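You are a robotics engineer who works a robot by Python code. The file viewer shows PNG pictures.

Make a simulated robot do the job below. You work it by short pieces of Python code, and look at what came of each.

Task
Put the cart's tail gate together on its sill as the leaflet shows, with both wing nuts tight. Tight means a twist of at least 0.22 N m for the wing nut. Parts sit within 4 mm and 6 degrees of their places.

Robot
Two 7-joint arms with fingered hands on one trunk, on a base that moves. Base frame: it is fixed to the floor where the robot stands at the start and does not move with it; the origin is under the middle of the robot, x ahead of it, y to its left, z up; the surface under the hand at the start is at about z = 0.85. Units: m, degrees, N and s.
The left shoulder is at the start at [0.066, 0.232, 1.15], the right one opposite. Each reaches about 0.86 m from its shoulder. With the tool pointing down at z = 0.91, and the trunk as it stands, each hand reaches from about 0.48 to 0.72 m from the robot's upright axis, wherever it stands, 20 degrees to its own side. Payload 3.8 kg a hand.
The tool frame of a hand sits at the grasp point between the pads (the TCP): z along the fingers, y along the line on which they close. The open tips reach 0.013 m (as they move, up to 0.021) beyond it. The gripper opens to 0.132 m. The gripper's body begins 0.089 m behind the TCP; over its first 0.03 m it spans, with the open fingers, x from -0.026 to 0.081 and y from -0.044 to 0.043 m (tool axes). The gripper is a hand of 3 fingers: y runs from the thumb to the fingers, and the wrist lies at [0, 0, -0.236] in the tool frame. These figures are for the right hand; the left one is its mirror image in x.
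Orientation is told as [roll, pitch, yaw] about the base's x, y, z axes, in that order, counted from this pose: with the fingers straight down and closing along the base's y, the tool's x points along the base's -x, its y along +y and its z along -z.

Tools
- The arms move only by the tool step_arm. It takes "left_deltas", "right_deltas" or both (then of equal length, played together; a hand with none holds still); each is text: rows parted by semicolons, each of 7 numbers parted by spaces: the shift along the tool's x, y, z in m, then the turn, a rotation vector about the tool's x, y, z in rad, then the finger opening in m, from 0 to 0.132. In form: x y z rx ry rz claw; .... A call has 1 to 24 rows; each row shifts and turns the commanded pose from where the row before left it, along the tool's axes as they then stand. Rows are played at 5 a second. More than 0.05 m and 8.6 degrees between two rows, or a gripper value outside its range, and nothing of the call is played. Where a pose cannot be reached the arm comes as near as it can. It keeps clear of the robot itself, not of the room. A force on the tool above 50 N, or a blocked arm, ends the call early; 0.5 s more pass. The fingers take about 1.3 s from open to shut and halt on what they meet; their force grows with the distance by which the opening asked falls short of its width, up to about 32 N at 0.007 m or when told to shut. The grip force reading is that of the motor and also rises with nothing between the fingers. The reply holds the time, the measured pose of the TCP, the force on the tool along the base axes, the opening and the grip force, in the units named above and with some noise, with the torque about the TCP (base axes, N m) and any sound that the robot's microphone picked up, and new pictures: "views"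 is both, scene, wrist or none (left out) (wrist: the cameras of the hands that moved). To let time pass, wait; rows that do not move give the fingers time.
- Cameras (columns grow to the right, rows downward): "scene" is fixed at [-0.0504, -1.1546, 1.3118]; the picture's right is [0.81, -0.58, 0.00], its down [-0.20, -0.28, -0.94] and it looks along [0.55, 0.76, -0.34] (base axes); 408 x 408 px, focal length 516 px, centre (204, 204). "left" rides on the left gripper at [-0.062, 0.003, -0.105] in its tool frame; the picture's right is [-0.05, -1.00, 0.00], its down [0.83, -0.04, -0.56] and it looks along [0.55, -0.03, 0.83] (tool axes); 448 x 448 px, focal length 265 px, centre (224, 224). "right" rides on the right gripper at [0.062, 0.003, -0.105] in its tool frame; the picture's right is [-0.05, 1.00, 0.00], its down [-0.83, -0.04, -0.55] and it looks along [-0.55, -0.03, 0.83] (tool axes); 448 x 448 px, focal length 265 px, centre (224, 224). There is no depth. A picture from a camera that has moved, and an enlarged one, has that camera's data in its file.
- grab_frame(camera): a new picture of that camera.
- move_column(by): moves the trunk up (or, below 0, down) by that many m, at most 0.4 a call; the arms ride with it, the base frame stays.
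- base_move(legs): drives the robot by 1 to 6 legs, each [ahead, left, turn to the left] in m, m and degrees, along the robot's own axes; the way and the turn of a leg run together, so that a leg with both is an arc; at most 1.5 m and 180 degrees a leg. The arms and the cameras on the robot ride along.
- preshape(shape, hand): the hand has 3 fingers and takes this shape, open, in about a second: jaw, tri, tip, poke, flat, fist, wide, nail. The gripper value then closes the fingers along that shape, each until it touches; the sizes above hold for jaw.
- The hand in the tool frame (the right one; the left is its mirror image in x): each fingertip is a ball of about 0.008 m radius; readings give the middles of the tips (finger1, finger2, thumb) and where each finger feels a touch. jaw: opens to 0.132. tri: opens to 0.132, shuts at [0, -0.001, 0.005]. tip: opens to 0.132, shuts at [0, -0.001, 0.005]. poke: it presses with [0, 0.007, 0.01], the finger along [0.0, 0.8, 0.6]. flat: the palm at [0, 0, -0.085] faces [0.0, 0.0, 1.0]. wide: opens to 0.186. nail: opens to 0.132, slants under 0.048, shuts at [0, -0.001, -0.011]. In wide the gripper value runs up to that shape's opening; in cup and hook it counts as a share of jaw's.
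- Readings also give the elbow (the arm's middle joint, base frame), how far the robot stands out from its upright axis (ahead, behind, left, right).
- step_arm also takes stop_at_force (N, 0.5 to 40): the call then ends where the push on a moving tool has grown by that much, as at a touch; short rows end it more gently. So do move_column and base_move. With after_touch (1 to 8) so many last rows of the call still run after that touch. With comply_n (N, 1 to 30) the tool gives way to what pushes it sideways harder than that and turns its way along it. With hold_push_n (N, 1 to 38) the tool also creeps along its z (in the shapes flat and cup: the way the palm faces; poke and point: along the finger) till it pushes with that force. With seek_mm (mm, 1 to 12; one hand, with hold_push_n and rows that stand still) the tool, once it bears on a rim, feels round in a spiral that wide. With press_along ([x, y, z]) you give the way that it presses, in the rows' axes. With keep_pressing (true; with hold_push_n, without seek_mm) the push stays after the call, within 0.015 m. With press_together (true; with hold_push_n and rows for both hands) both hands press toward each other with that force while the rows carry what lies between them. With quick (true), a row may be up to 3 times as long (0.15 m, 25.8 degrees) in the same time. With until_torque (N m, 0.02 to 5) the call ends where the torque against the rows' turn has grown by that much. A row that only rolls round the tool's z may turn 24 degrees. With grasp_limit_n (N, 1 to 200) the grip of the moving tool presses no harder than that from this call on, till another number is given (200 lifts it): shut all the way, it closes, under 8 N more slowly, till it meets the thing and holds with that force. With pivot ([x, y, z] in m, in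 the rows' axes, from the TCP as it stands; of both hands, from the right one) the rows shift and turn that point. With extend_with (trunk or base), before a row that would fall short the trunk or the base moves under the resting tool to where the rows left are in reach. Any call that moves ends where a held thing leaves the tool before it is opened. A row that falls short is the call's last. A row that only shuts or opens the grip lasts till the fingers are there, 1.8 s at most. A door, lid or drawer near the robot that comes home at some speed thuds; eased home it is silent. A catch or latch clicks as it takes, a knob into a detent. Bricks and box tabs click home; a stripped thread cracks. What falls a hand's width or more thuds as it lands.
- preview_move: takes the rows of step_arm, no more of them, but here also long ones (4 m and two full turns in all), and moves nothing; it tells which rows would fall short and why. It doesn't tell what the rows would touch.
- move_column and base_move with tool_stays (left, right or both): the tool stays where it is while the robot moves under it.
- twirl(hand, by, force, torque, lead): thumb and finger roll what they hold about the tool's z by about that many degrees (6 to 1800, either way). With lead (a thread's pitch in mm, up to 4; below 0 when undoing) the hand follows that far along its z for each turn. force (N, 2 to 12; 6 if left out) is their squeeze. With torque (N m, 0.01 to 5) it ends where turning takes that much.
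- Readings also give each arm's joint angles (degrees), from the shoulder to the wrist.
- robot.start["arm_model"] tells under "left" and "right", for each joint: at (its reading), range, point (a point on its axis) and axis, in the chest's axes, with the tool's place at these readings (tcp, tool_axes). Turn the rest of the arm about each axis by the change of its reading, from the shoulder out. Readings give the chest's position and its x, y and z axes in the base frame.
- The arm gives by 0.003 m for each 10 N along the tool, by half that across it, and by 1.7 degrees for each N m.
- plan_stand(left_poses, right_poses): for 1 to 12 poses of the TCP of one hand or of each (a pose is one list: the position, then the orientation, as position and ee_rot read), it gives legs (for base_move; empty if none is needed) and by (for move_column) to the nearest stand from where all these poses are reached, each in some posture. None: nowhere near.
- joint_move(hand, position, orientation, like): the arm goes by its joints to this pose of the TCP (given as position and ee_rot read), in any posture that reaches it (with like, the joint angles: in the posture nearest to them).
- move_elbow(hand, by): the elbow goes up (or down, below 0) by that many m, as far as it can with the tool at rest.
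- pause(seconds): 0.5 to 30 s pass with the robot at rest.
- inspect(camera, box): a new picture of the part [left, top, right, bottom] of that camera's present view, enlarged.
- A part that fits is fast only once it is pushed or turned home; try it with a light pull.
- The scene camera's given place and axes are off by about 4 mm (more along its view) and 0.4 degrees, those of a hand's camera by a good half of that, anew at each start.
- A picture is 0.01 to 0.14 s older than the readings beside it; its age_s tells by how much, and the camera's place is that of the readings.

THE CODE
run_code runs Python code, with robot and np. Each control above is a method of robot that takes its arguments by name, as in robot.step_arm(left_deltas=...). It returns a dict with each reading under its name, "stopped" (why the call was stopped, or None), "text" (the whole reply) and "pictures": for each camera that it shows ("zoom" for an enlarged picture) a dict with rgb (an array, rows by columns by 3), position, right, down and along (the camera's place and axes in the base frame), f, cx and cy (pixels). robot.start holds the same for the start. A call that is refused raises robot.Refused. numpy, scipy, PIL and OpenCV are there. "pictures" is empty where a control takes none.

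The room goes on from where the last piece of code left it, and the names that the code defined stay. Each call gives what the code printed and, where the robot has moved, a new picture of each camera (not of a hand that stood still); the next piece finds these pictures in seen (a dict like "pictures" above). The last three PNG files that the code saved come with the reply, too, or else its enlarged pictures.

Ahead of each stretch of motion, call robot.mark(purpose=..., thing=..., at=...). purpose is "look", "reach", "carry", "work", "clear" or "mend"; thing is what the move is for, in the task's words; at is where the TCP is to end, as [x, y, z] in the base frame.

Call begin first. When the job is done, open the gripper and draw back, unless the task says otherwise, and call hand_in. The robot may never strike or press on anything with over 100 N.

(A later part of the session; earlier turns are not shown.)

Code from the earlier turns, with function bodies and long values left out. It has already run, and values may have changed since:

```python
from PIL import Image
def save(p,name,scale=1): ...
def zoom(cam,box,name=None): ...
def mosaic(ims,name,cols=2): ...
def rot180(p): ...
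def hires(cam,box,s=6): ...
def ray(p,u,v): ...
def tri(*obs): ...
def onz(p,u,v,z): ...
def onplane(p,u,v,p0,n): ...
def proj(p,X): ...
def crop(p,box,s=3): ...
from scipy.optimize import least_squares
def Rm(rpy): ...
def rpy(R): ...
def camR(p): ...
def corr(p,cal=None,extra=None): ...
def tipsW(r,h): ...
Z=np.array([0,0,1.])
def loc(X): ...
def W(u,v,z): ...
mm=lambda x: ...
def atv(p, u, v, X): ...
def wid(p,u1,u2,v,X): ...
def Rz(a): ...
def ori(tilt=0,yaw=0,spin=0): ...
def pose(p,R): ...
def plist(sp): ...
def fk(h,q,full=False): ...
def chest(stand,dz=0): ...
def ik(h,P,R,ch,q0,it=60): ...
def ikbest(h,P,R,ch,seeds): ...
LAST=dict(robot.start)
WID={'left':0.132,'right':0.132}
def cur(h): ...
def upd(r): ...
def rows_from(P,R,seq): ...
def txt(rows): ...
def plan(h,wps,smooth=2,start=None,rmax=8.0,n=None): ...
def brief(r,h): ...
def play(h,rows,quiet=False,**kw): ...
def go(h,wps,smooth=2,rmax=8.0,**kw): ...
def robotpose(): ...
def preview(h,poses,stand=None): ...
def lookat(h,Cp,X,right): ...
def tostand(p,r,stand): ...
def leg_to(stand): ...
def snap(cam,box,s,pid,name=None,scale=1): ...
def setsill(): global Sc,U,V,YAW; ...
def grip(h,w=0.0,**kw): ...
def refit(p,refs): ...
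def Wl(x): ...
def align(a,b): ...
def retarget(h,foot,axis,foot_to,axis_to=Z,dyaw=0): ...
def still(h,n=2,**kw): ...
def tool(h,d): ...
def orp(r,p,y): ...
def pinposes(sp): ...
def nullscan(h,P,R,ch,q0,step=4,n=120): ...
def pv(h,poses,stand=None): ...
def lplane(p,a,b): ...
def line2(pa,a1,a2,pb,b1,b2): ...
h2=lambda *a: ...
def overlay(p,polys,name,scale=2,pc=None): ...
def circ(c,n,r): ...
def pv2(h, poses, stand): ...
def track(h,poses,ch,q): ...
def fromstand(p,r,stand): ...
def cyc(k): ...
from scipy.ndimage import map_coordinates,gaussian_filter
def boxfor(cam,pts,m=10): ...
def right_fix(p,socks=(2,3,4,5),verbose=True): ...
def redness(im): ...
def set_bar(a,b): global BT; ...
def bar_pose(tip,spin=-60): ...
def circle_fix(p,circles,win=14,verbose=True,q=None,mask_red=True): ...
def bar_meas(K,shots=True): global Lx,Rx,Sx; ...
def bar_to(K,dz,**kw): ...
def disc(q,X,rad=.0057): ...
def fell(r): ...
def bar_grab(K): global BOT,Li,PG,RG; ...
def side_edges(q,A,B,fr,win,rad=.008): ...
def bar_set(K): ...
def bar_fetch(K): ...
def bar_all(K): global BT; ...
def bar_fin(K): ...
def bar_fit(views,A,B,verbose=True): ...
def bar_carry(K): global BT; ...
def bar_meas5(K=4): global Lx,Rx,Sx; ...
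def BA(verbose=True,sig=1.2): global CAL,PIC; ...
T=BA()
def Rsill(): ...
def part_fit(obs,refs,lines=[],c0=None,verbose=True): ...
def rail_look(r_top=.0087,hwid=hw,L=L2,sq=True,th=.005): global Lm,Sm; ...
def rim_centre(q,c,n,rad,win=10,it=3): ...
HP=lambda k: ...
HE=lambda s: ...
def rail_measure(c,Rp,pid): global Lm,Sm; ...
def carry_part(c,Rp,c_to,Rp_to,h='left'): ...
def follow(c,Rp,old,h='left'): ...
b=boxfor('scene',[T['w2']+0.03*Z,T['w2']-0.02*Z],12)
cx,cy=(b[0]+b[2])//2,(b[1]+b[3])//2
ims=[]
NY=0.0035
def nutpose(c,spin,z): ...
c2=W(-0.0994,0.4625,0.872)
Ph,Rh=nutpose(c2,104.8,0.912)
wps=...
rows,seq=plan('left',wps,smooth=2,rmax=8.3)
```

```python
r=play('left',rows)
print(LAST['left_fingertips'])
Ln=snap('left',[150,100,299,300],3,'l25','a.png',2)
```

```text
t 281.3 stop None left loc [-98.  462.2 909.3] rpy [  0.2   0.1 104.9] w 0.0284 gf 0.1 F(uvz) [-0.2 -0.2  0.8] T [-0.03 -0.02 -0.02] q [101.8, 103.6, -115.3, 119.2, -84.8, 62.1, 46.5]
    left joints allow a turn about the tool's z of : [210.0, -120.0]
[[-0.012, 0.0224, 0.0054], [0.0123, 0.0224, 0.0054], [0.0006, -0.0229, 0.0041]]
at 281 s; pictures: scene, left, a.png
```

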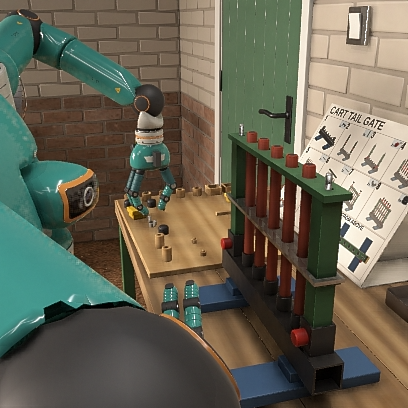

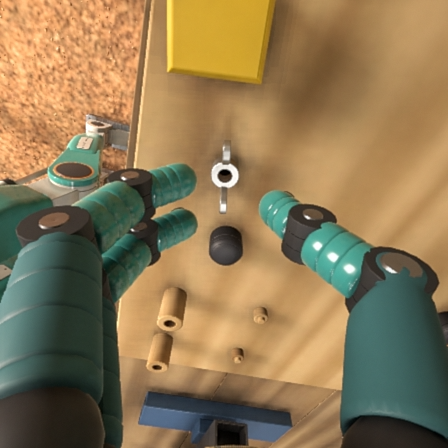

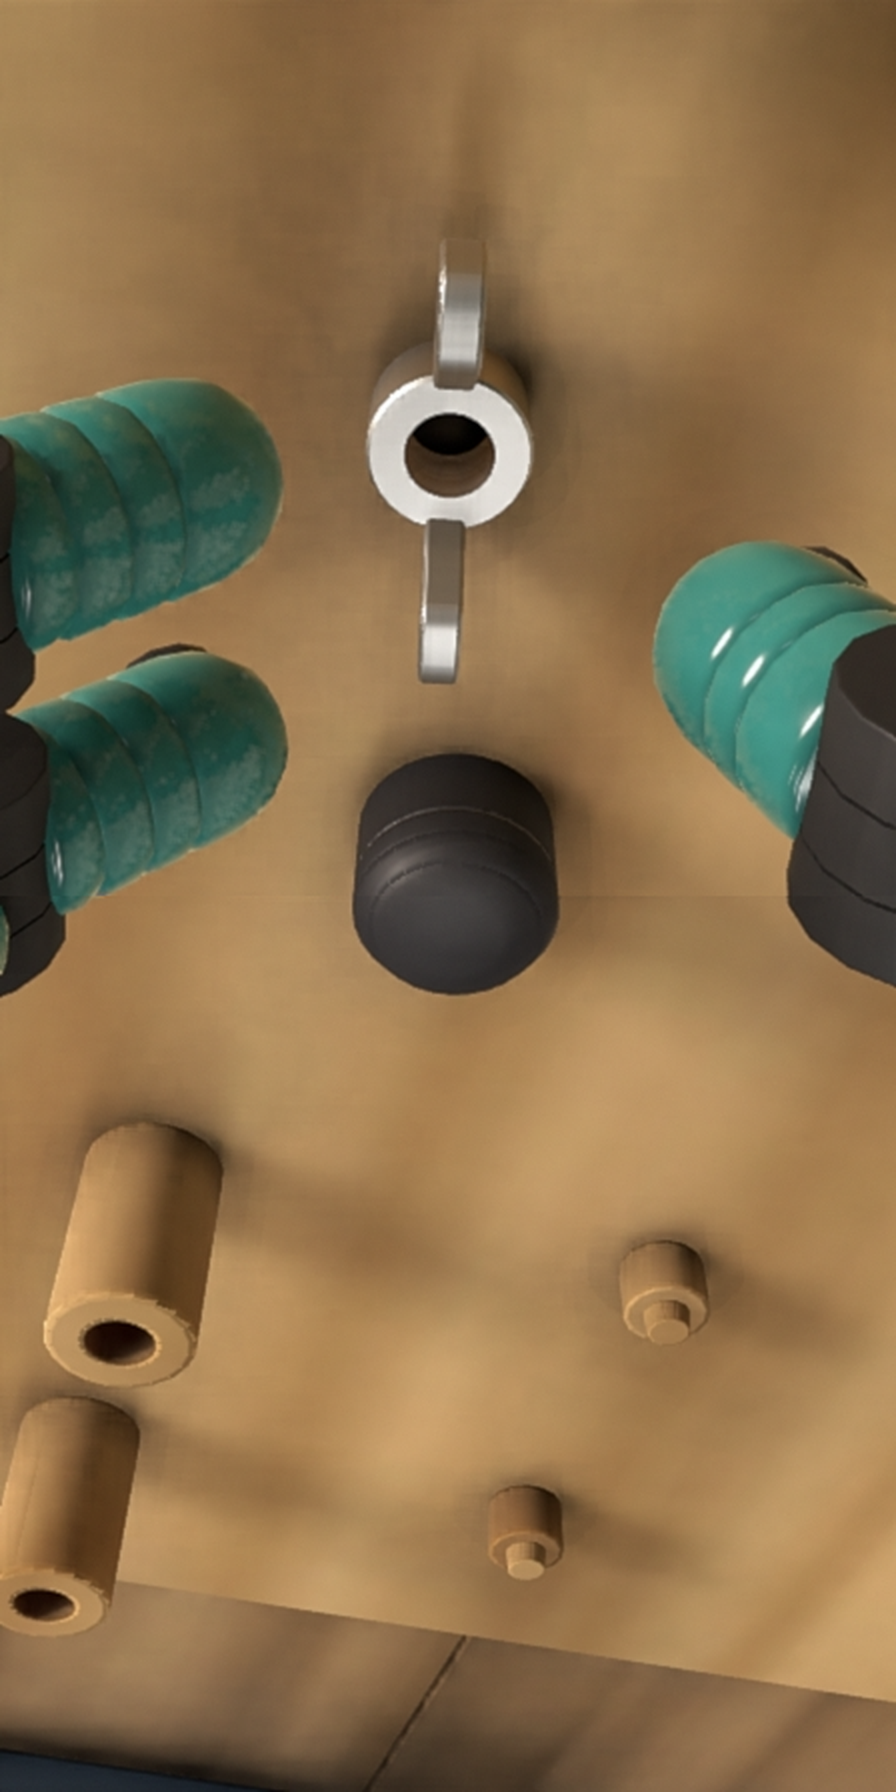

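```python
q=corr(Ln);P,R=cur('left')
cn=onz(q,225,227,0.872);print(mm(loc(cn)),'tool',mm(R.T@(cn-P)))
a=onz(q,461/2,305/2,0.8835);b=onz(q,439/2,652/2,0.8835);d=loc(a)-loc(b);print(mm(loc(a)),mm(loc(b)),np.degrees(np.arctan2(d[1],d[0])))
print('hub d',mm(np.linalg.norm(onz(q,367/2,452/2,0.872)-onz(q,533/2,456/2,0.872))),'hole',mm(np.linalg.norm(onz(q,405/2,452/2,0.872)-onz(q,495/2,456/2,0.872))),'wing t',mm(np.linalg.norm(onz(q,419/2,660/2,0.8835)-onz(q,461/2,660/2,0.8835))))
print('cap',mm(loc(onz(q,456/2,912/2,0.8785))))
Lp=snap('left',[150,0,299,149],3,'l25','a.png',2)
Sw=snap('scene',[118,180,186,248],6,'s','b.png',2.5)
```

```text
[-98.6 463.8 872. ] tool [-1.7 -0.  37.3]
[-103.3  481.4  883.5] [-94.9 449.3 883.5] 104.53023728409337
hub d 15.7 hole 8.5 wing t 4.0
cap [-82.3 415.6 878.5]
at 281 s; pictures: a.png, b.png
```

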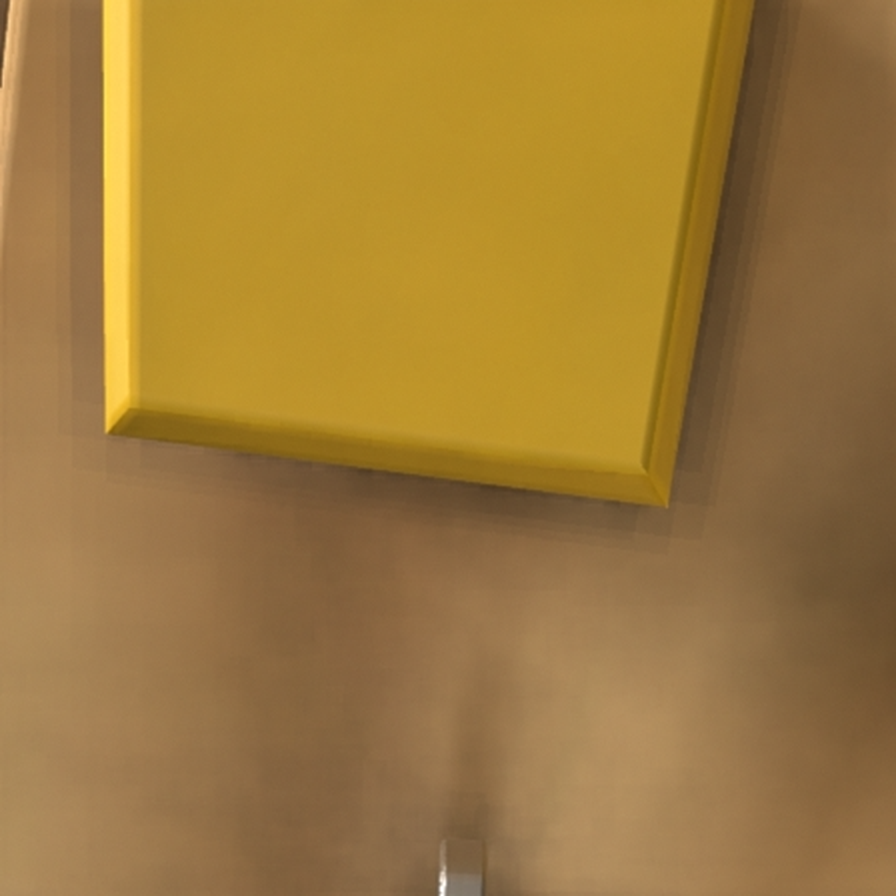

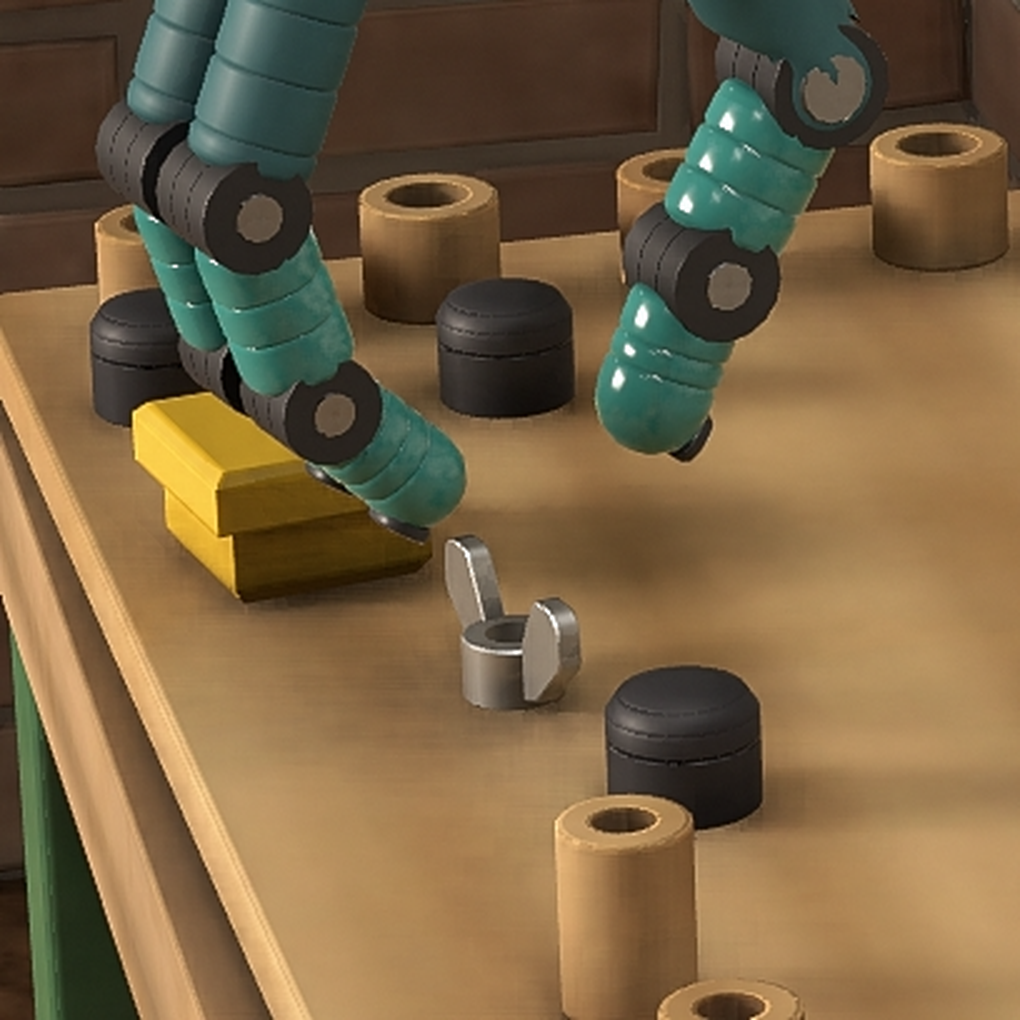

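```python
NY=0.003
Pg,Rg=nutpose(W(-0.0987,0.4636,0.872),104.6,0.8762)
r=go('left',[(Pg+0.010*Z,Rg,0.026,0.006),(Pg,Rg,0.026,0.003)],smooth=1,stop_at_force=2)
Ln=snap('left',[150,150,299,299],3,'l26','a.png',2)
Sw=snap('scene',[118,180,186,248],6,'s','b.png',2.5)
```

```text
t 283.5 stop None left loc [-94.5 465.4 877.7] rpy [ -0.2  -0.3 104.5] w 0.0269 gf 0.1 F(uvz) [ 0.2  0.6 -0.6] T [-0.01 -0.   -0.01] q [97.6, 100.4, -116.5, 117.2, -87.3, 56.8, 47.1]
    left joints allow a turn about the tool's z of : [220.0, -120.0]
at 284 s; pictures: scene, left, a.png, b.png
```

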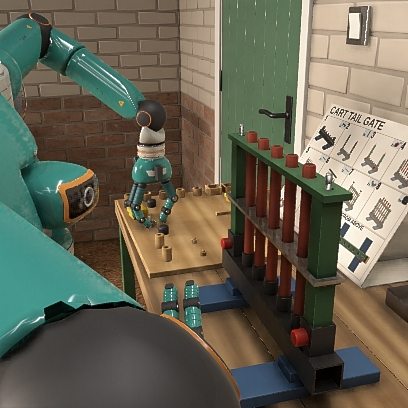

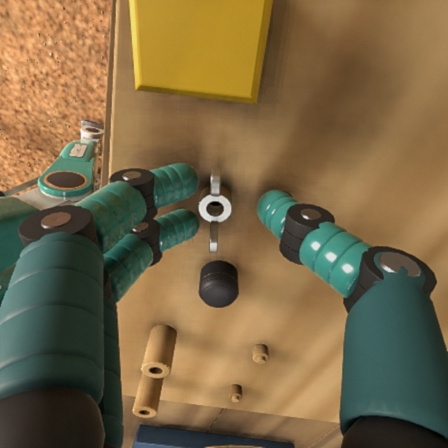

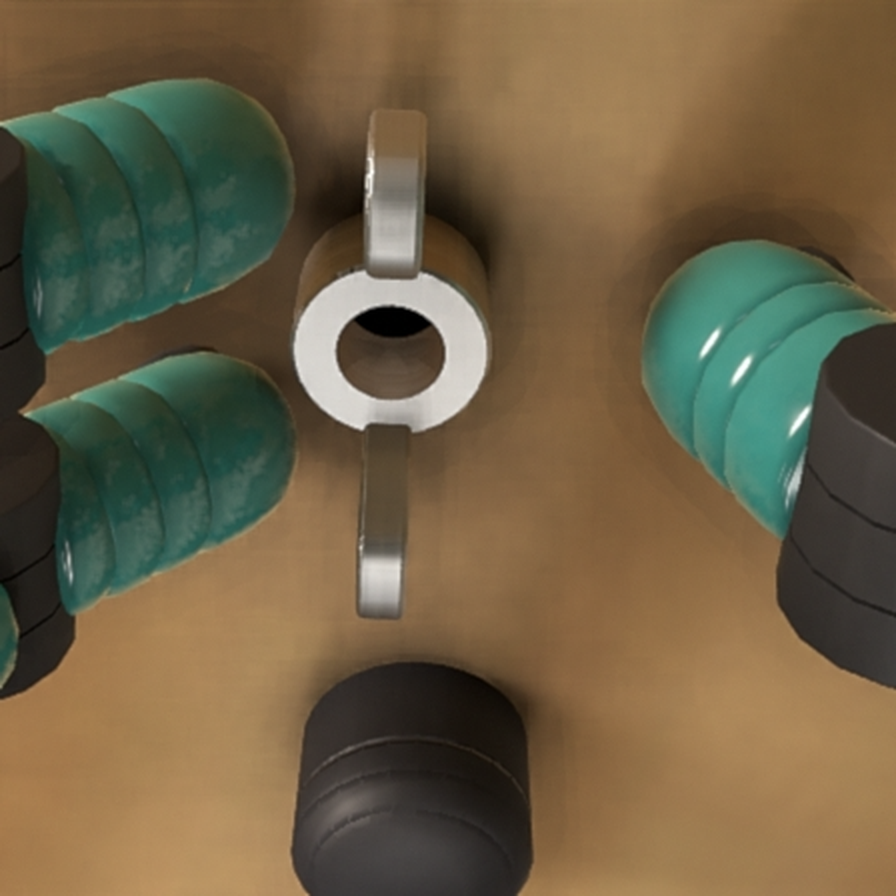

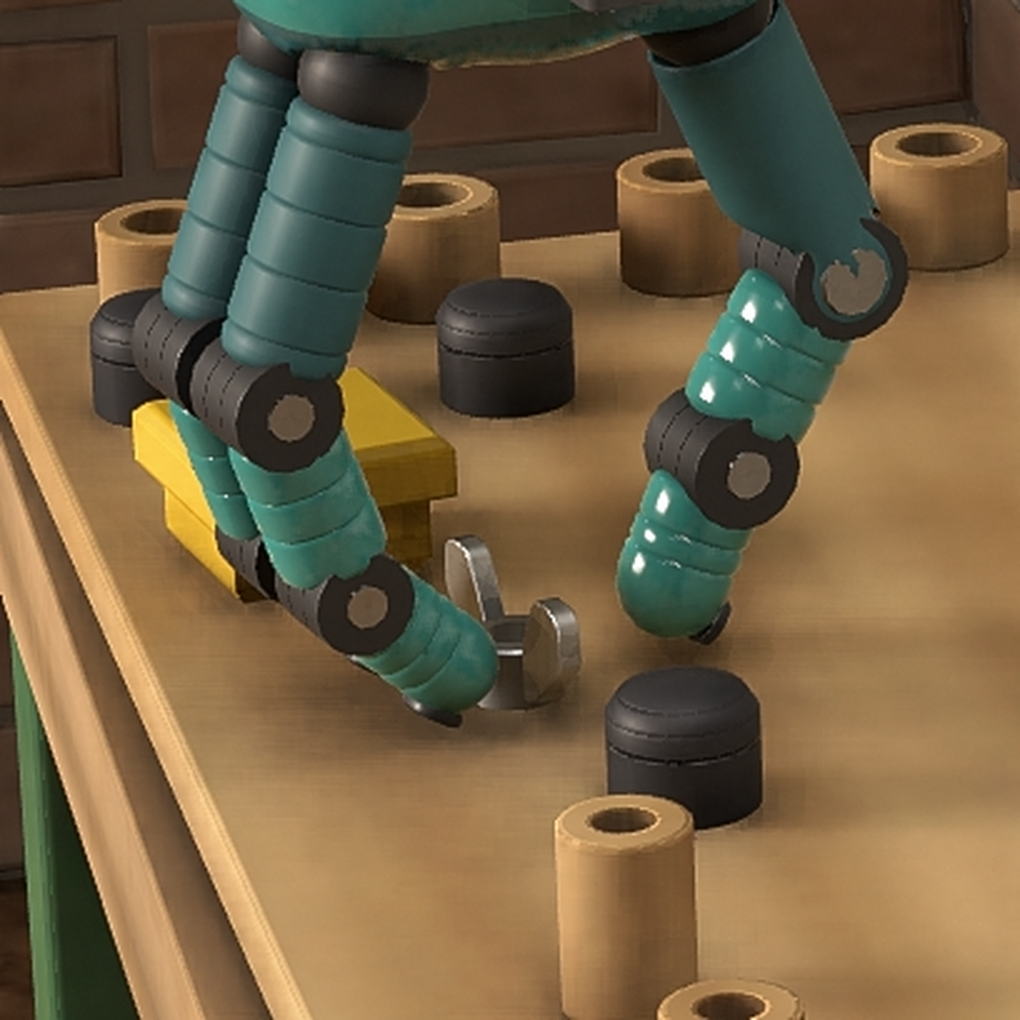

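```python
q=corr(Ln);P,R=cur('left')
for z in (0.871,0.872,0.873):
    cn=onz(q,391/2,352/2,z);print(mm(loc(cn)),'tool',mm(R.T@(cn-P)),'hub d',mm(np.linalg.norm(onz(q,294/2,350/2,z)-onz(q,488/2,354/2,z))))
X,e=tri((q,391/2,352/2),(corr(Sw),512/2.5,632/2.5));print(mm(loc(X)),e,mm(R.T@(X-P)))
print([np.round(proj(q,x)*2) for x in tipsW(LAST,'left')])
```

```text
[-99.4 461.7 871. ] tool [2.4 5.7 6.7] hub d 15.4
[-99.5 462.2 872. ] tool [1.8 5.7 5.7] hub d 15.3
[-99.7 462.8 873. ] tool [1.2 5.7 4.7] hub d 15.1
[-99.7 462.2 871.8] [np.float64(0.2), np.float64(0.2)] [1.8 5.9 5.9]
[array([169., 182.]), array([197., 453.]), array([745., 345.])]
at 284 s; pictures: none, as the robot has not moved
```

```python
r=play('left',[[0.0007,0.001,0.0009,0,0,0,0.024],[0.0007,0.001,0.0009,0,0,0,0.022]],stop_at_force=2)
Ln=snap('left',[150,150,299,299],3,'l26')
r=grip('left',0.0,grasp_limit_n=7)
print(LAST['left_fingertips'])
Ln2=snap('left',[150,150,299,299],3,'l27')
mosaic([Ln['rgb'],Ln2['rgb']],'a.png')
Sw=snap('scene',[118,180,186,248],6,'s','b.png',2.5)
```

```text
t 284.4 stop None left loc [-97.8 463.8 876.3] rpy [ -0.3  -0.3 104.5] w 0.0207 gf 0.0 F(uvz) [-0.2  0.8  0.4] T [-0.02 -0.02 -0.05] q [97.4, 100.5, -116.5, 117.8, -87.9, 56.6, 47.8]
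    left joints allow a turn about the tool's z of : [220.0, -120.0]
t 285.7 stop None left loc [-97.8 463.8 876.5] rpy [ -0.2  -0.3 104.5] w 0.0059 gf 4.9 F(uvz) [ 0.  -0.1  0.9] T [ 0.03 -0.02 -0.01] q [97.4, 100.5, -116.5, 117.8, -87.9, 56.6, 47.8]
    left_mean force : [0.1, -0.11, 0.57]
    left_touch : [[-0.0078, 0.007, 0.0049], [0.0087, 0.008, 0.0063], [0.0007, -0.0053, 0.0051]]
    right_mean force : [-0.08, -0.02, -0.02]
    left joints allow a turn about the tool's z of : [220.0, -120.0]
[[-0.0123, 0.0107, 0.0054], [0.0121, 0.0127, 0.0052], [-0.0004, -0.011, 0.0036]]
at 286 s; pictures: scene, left, a.png, b.png
```

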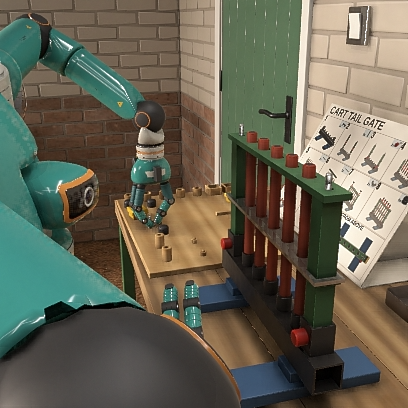

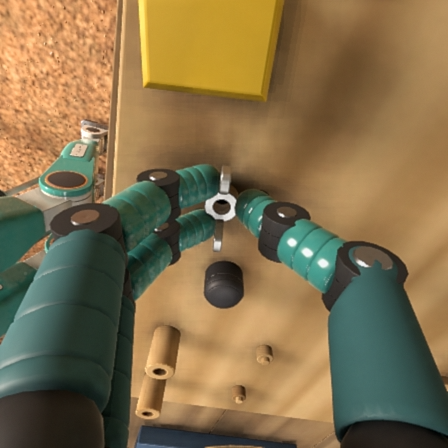

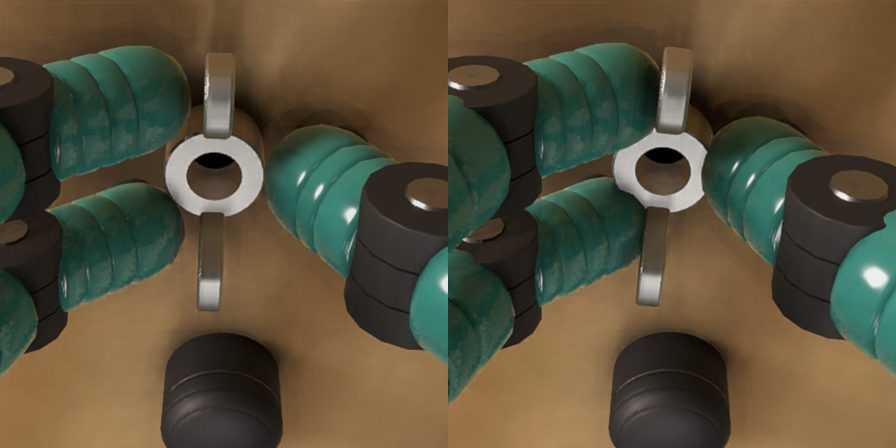

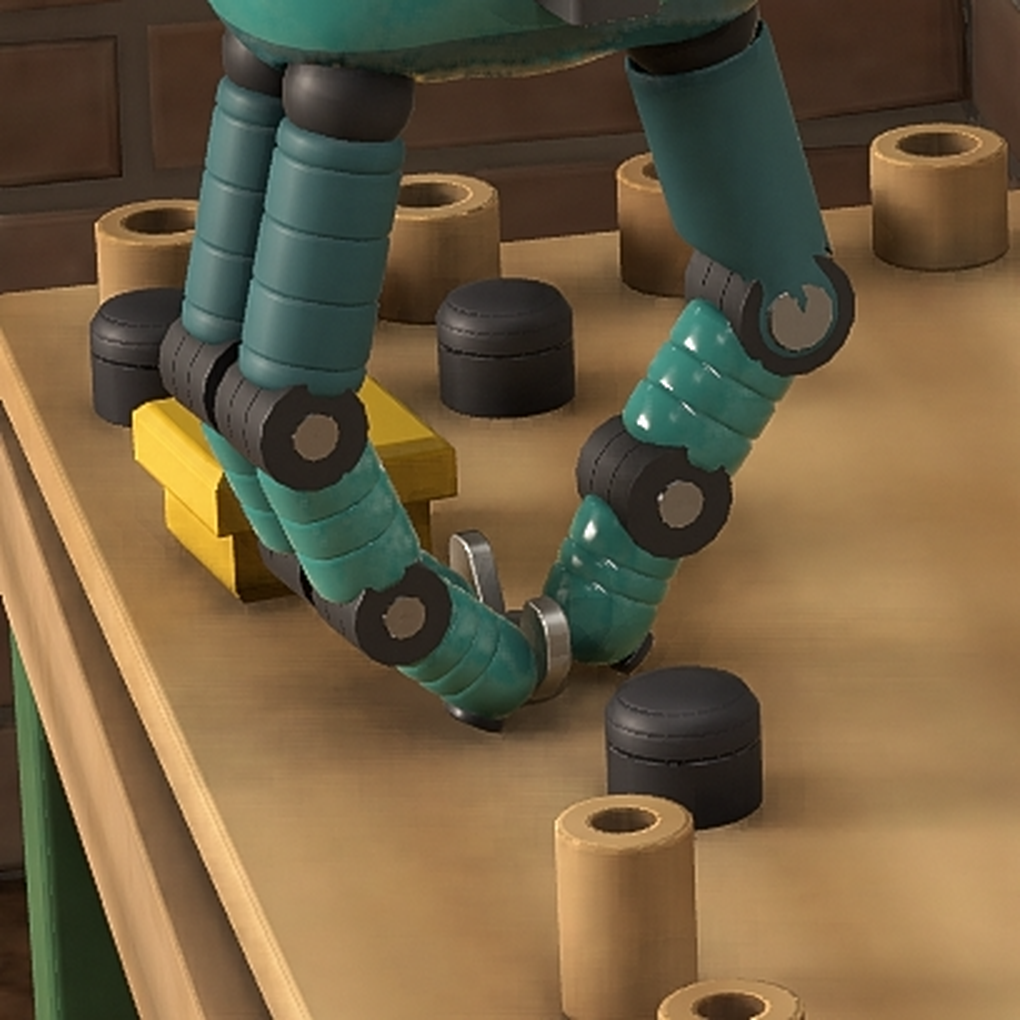

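```python
SR=W(-0.0002,-0.144,1.1513)
Ph,Rh=nutpose(SR,85,1.178)
robot.mark(purpose='carry',thing='wing nut',at=[float(x) for x in nutpose(SR,85,1.165)[0]])
P,R=cur('left')
r=go('left',[(P+0.03*Z,R,0.0,0.008)],smooth=1,grasp_limit_n=9)
print(LAST['left_fingertips'])
ok=r.get('left_touch') is not None and all(t is not None for t in r['left_touch'])
wps=[(W(-0.09,0.36,1.06),ori(0,0,100),0.0,0.035),(W(-0.06,0.22,1.185),ori(0,0,97),0.0,0.04),(W(-0.005,-0.12,1.19),ori(0,0,86),0.0,0.04),(Ph,Rh,0.0,0.012)]
rows,seq=plan('left',wps,smooth=2)
print(len(rows),pv('left',[(p,r_) for p,r_,w in seq[::2]]+[(Ph,Rh)]))
Ln2=snap('left',[150,150,299,299],3,'l28','a.png',2)
```

```text
t 287.2 stop None left loc [-97.6 464.5 905.1] rpy [ -0.2  -0.2 104.5] w 0.0063 gf 6.3 F(uvz) [-0.9  0.   0.7] T [ 0.   -0.01  0.02] q [99.9, 103.5, -113.8, 118.9, -85.5, 61.8, 46.2]
    left_touch : [[-0.0088, 0.0061, 0.0051], [0.0093, 0.0083, 0.0049], [0.0013, -0.0048, 0.0041]]
    left joints allow a turn about the tool's z of : [210.0, -120.0]
[[-0.0123, 0.0107, 0.0054], [0.0121, 0.0127, 0.0052], [0.0, -0.0115, 0.0039]]
24 every row is in reach
at 287 s; pictures: scene, left, a.png
```

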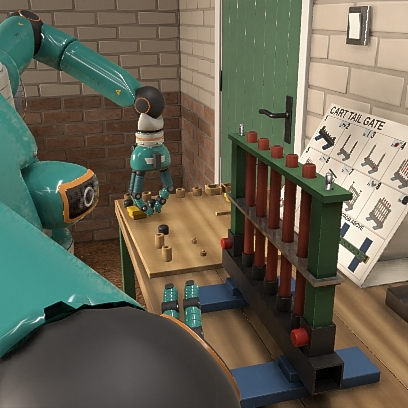

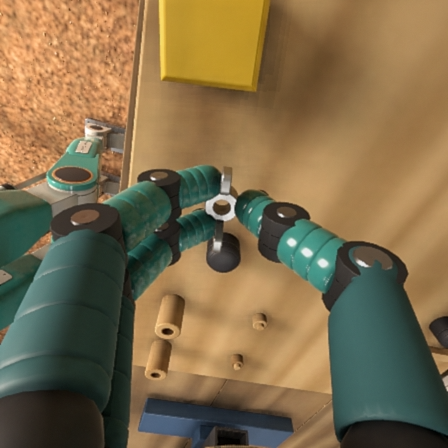

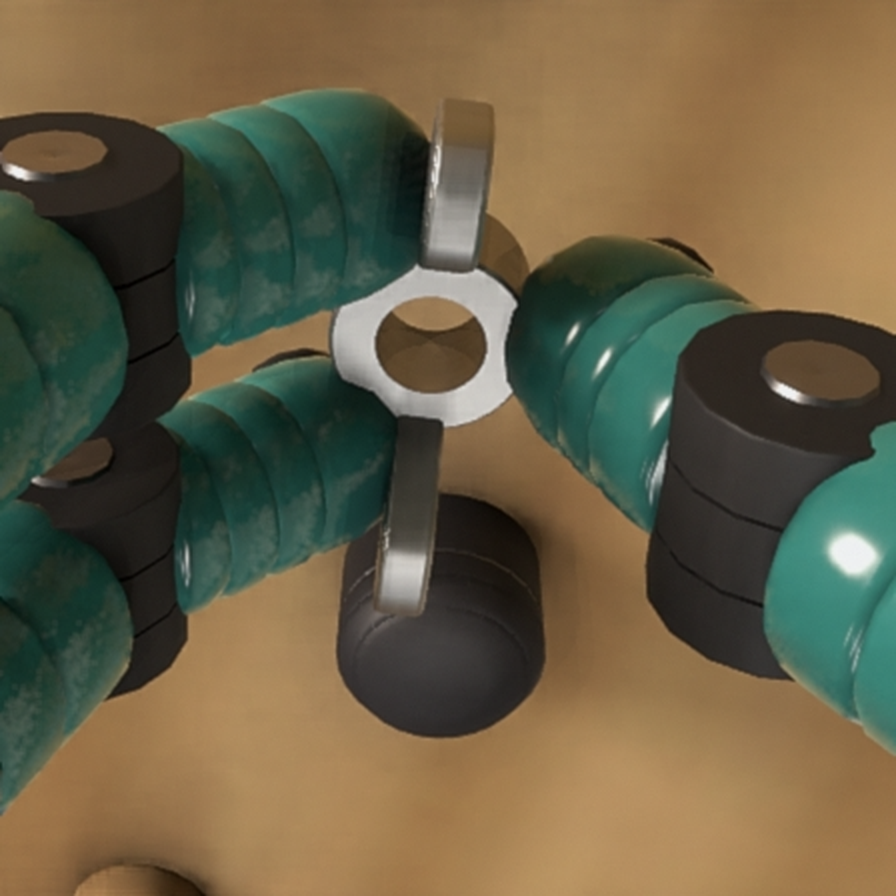

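```python
r=play('left',rows)
print(LAST['left_fingertips'])
Ln=snap('left',[187,150,262,225],6,'l29','a.png',2)
Sn=snap('scene',[295,135,363,203],6,'s','b.png',2.5)
```

```text
t 292.5 stop None left loc [   3.8 -144.7 1178.7] rpy [ 0.1  0.2 85.2] w 0.0059 gf 6.6 F(uvz) [-0.4  0.1  0.1] T [0.03 0.01 0.02] q [134.7, -0.8, -90.5, 24.4, -52.3, 102.3, 51.0]
    left_touch : [[-0.0082, 0.0061, 0.0041], [0.009, 0.008, 0.0052], [0.0011, -0.0048, 0.0041]]
    left joints allow a turn about the tool's z of : [220.0, -120.0]
[[-0.0123, 0.0107, 0.0054], [0.012, 0.0112, 0.0064], [0.0, -0.0115, 0.0039]]
tile off 1 1 -0.30000000000001137 0.0 1589.3 1587.2
at 292 s; pictures: scene, left, a.png, b.png
```

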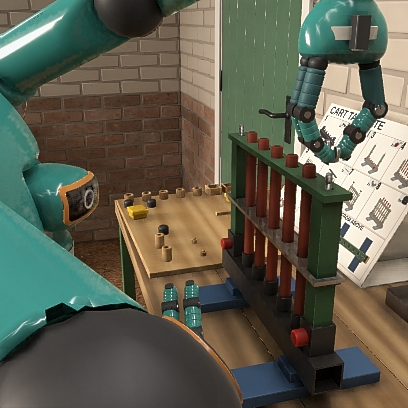

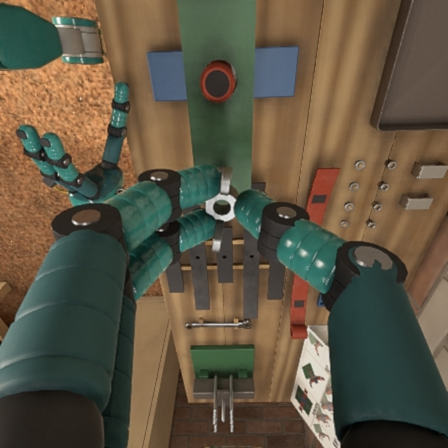

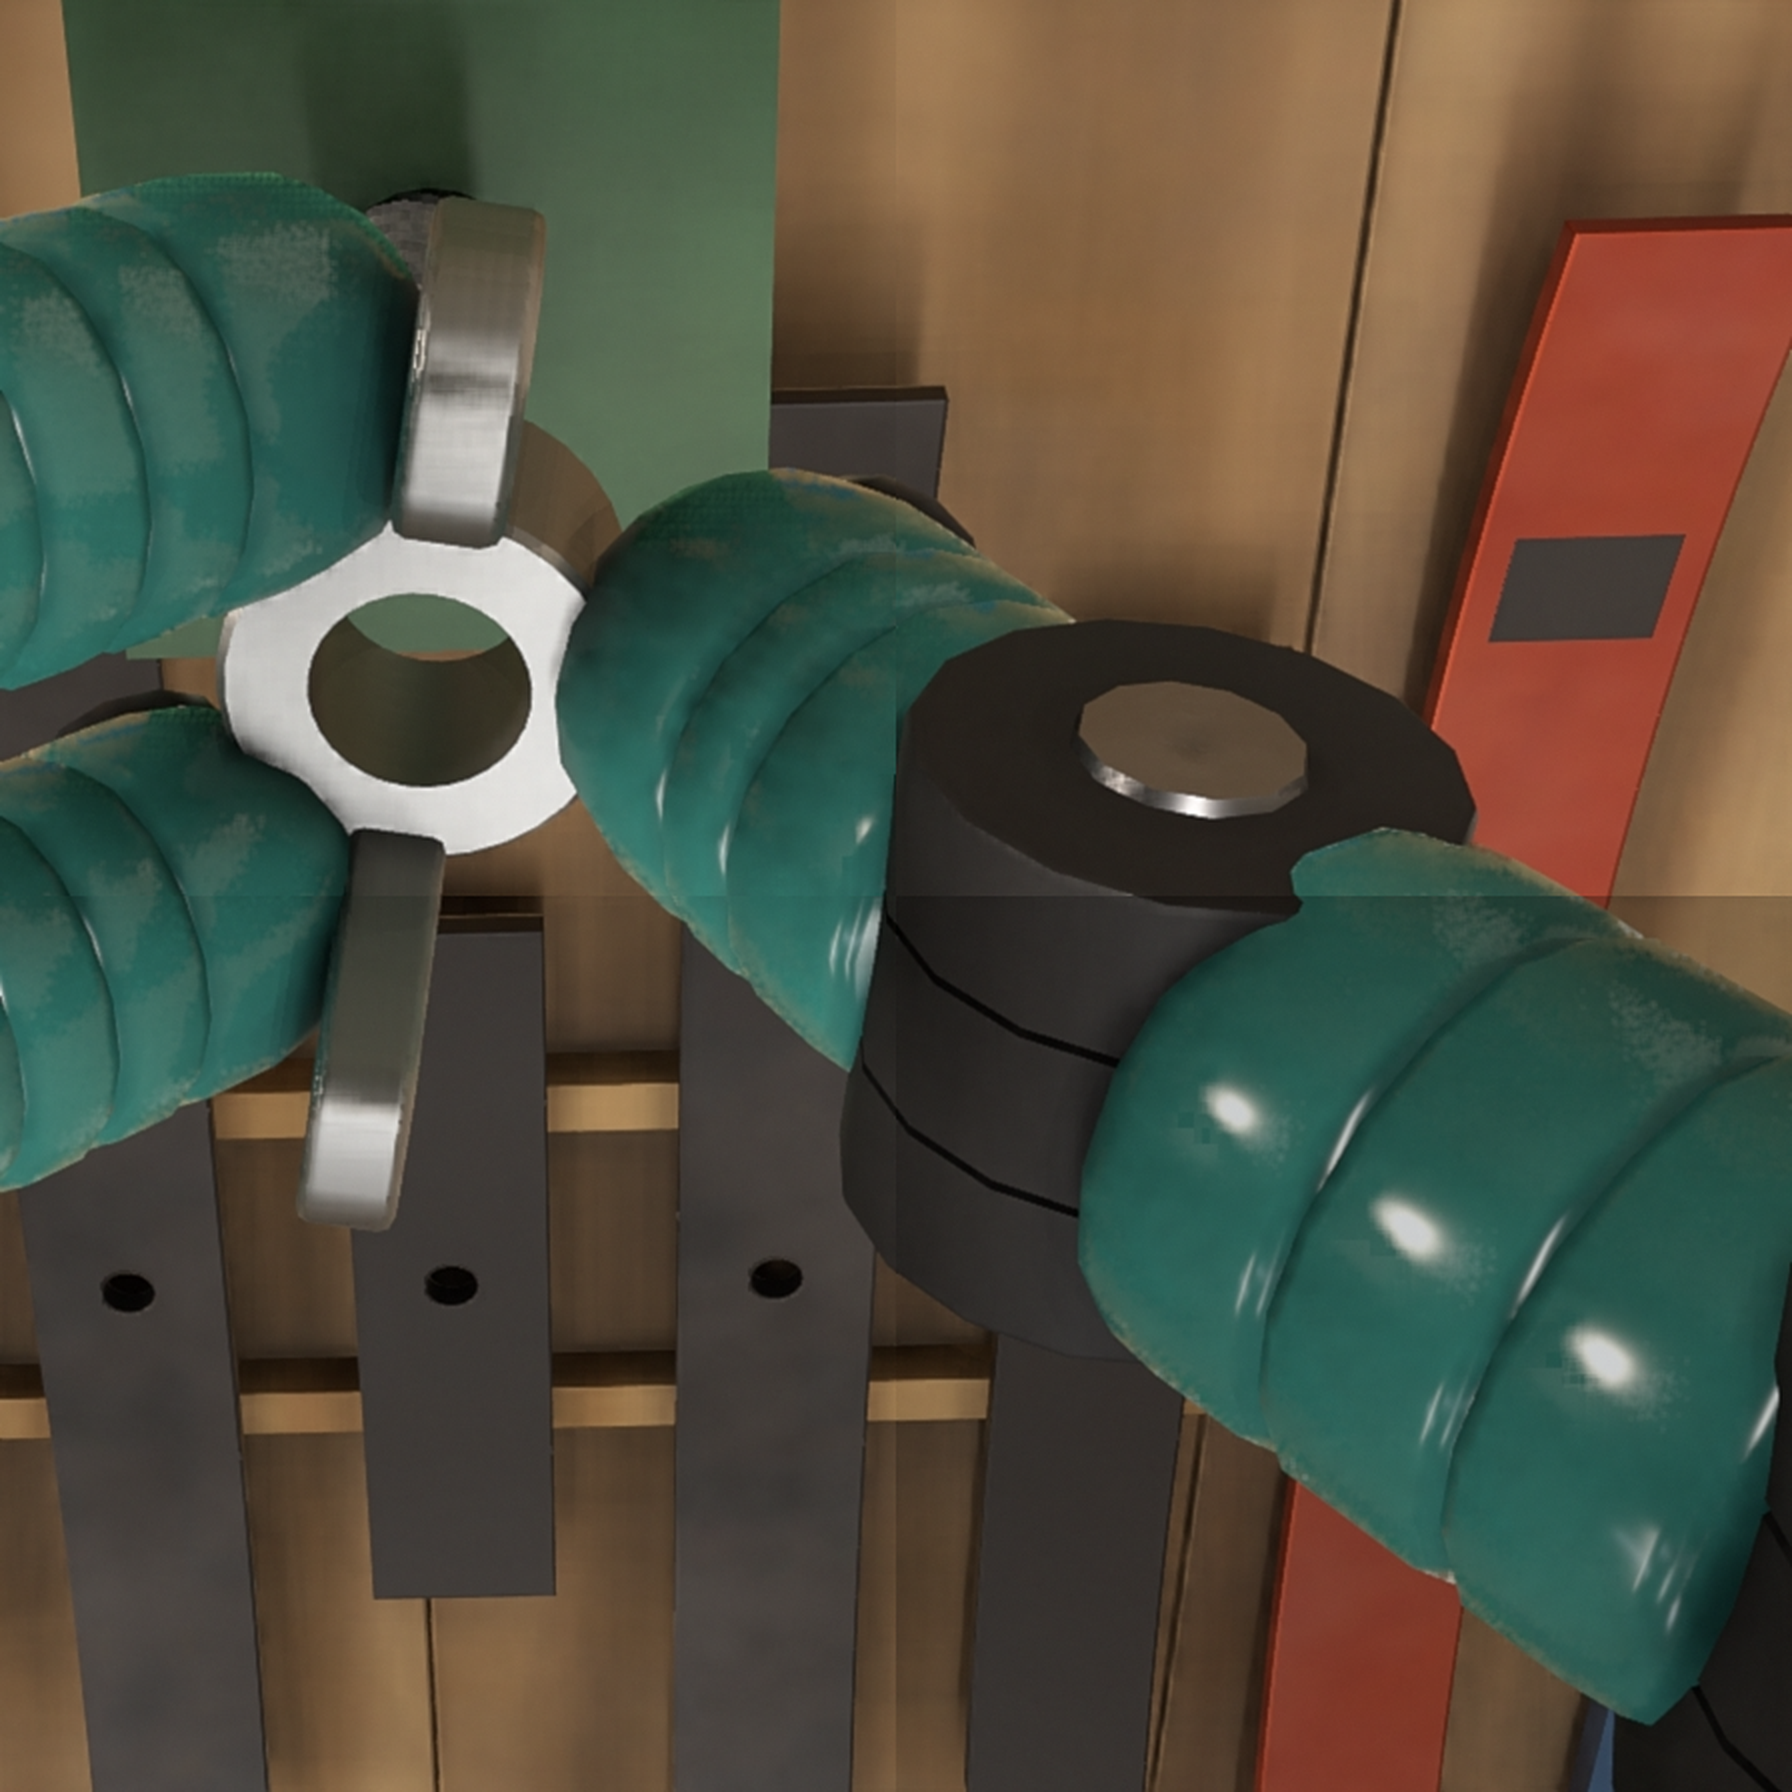

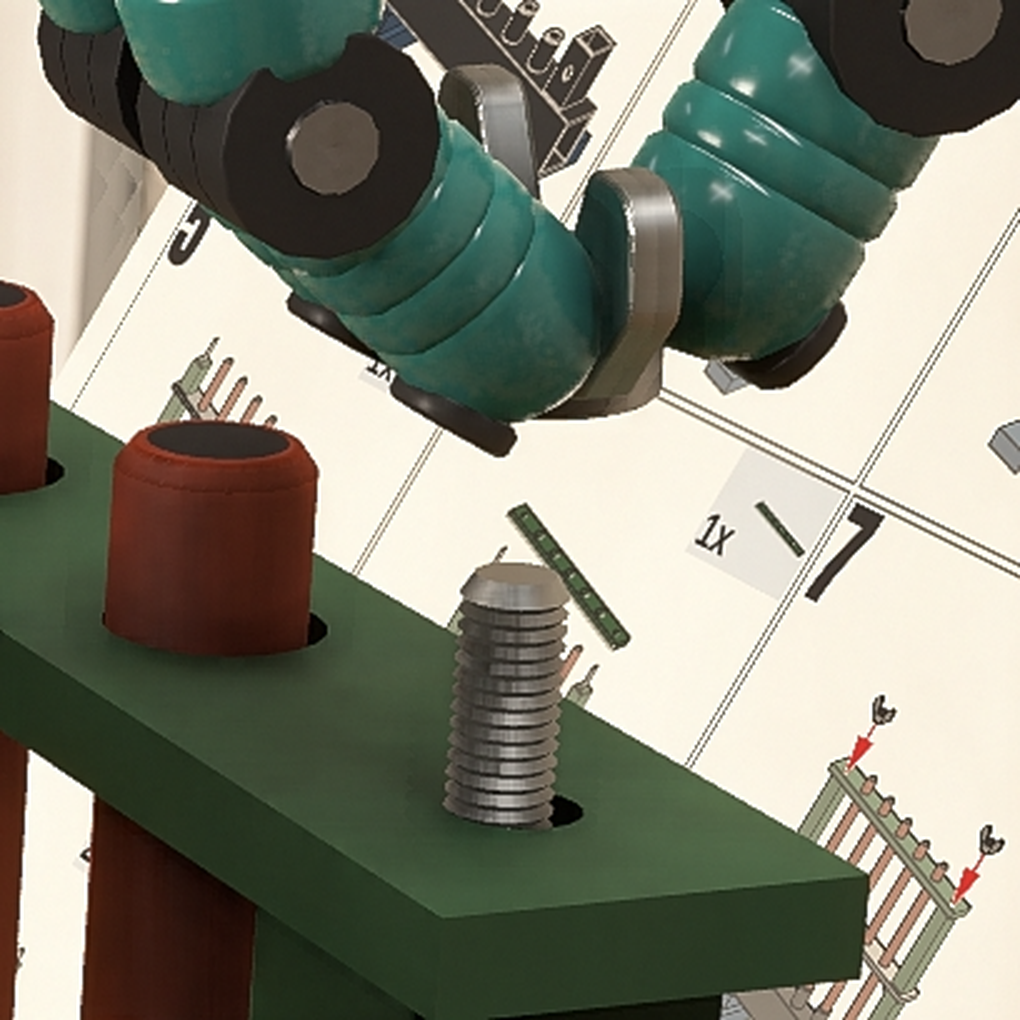

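```python
def fit_disc_bright(q,c,rad,win=10):
    """centre of the nut's bore on its bright top face"""
    g=gaussian_filter(q['rgb'].astype(float).mean(2),0.8);cc=proj(q,c);pts=np.array([proj(q,x) for x in circ(c,Z,rad)]);sh=np.zeros(2)
    for w in (win,5,3):
        N=[];D=[]
        for i in range(48):
            t=pts[i+1]-pts[i-1 if i else 47];n=np.array([t[1],-t[0]])/np.linalg.norm(t);n*=np.sign(n@(pts[i]-cc));s=np.arange(-w,w,.25);uv=pts[i]+sh+s[:,None]*n
            gr=np.gradient(map_coordinates(g,[uv[:,1]-.5,uv[:,0]-.5],order=1));j=np.argmax(gr)
            if gr[j]>1.5 and 1<j<len(s)-2: N.append(n);D.append(s[j])
        N=np.array(N);D=np.array(D);s_=least_squares(lambda x:N@x[:2]+x[2]-D,np.zeros(3),loss='cauchy',f_scale=.6);sh+=s_.x[:2]
    return cc+sh,len(D),s_.x[2]
Ln=snap('left',[150,40,299,338],3,'l29')
q=corr(Ln);d=disc(dict(q),T['top5']);print(d,proj(q,T['top5']))
qs=corr(Sn)
print('top5 scene',proj(qs,T['top5'])*2.5,'stud',proj(qs,SR)*2.5, mm(loc(onz(qs,515/2.5,574/2.5,1.1513))))
q=refit(Ln,[(T['top5'],*d[1])]);print(q['shift'])
P,R=cur('left');g=P+R@np.array([0,0.003,0.004])
o=fit_disc_bright(corr(Ln),g,.0042);print(o)
# hub bottom in the scene
qs2=dict(qs);qs2['position']=qs['position']+0.010*Z
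X,e=tri((q,*o[0]),(qs2,558/2.5,393/2.5));print('nut top',mm(loc(X)),e,'tool',mm(R.T@(X-P)))
polys=[(circ(X,Z,.0042),(255,0,0)),(circ(X,Z,.0077),(255,0,0)),(circ(X-.01*Z,Z,.0042),(255,255,0)),(circ(X-.01*Z,Z,.0077),(255,255,0)),(circ(SR,Z,.003),(0,255,255)),(circ(SR-.0178*Z,Z,.004),(0,255,255)),(circ(T['top5'],Z,.0057),(0,255,255))]
overlay(Ln,polys,'a.png',2,q);overlay(Sn,polys,'b.png',2.5,qs);pass
```

```text
(np.float64(0.0008718649351414087), array([202.1817, 131.4044]), np.float64(0.005624892961349104)) [197.6373 127.706 ]
top5 scene [219.2395 440.7919] stud [514.5335 577.1909] [   0.2 -143.3 1151.3]
[4.5444 3.6984]
(array([216.049 , 503.1631]), 48, np.float64(0.7926639959591458))
nut top [   1.2 -144.4 1175.2] [np.float64(0.6), np.float64(0.6)] tool [-0.1  2.6  3.6]
at 292 s; pictures: a.png, b.png
```

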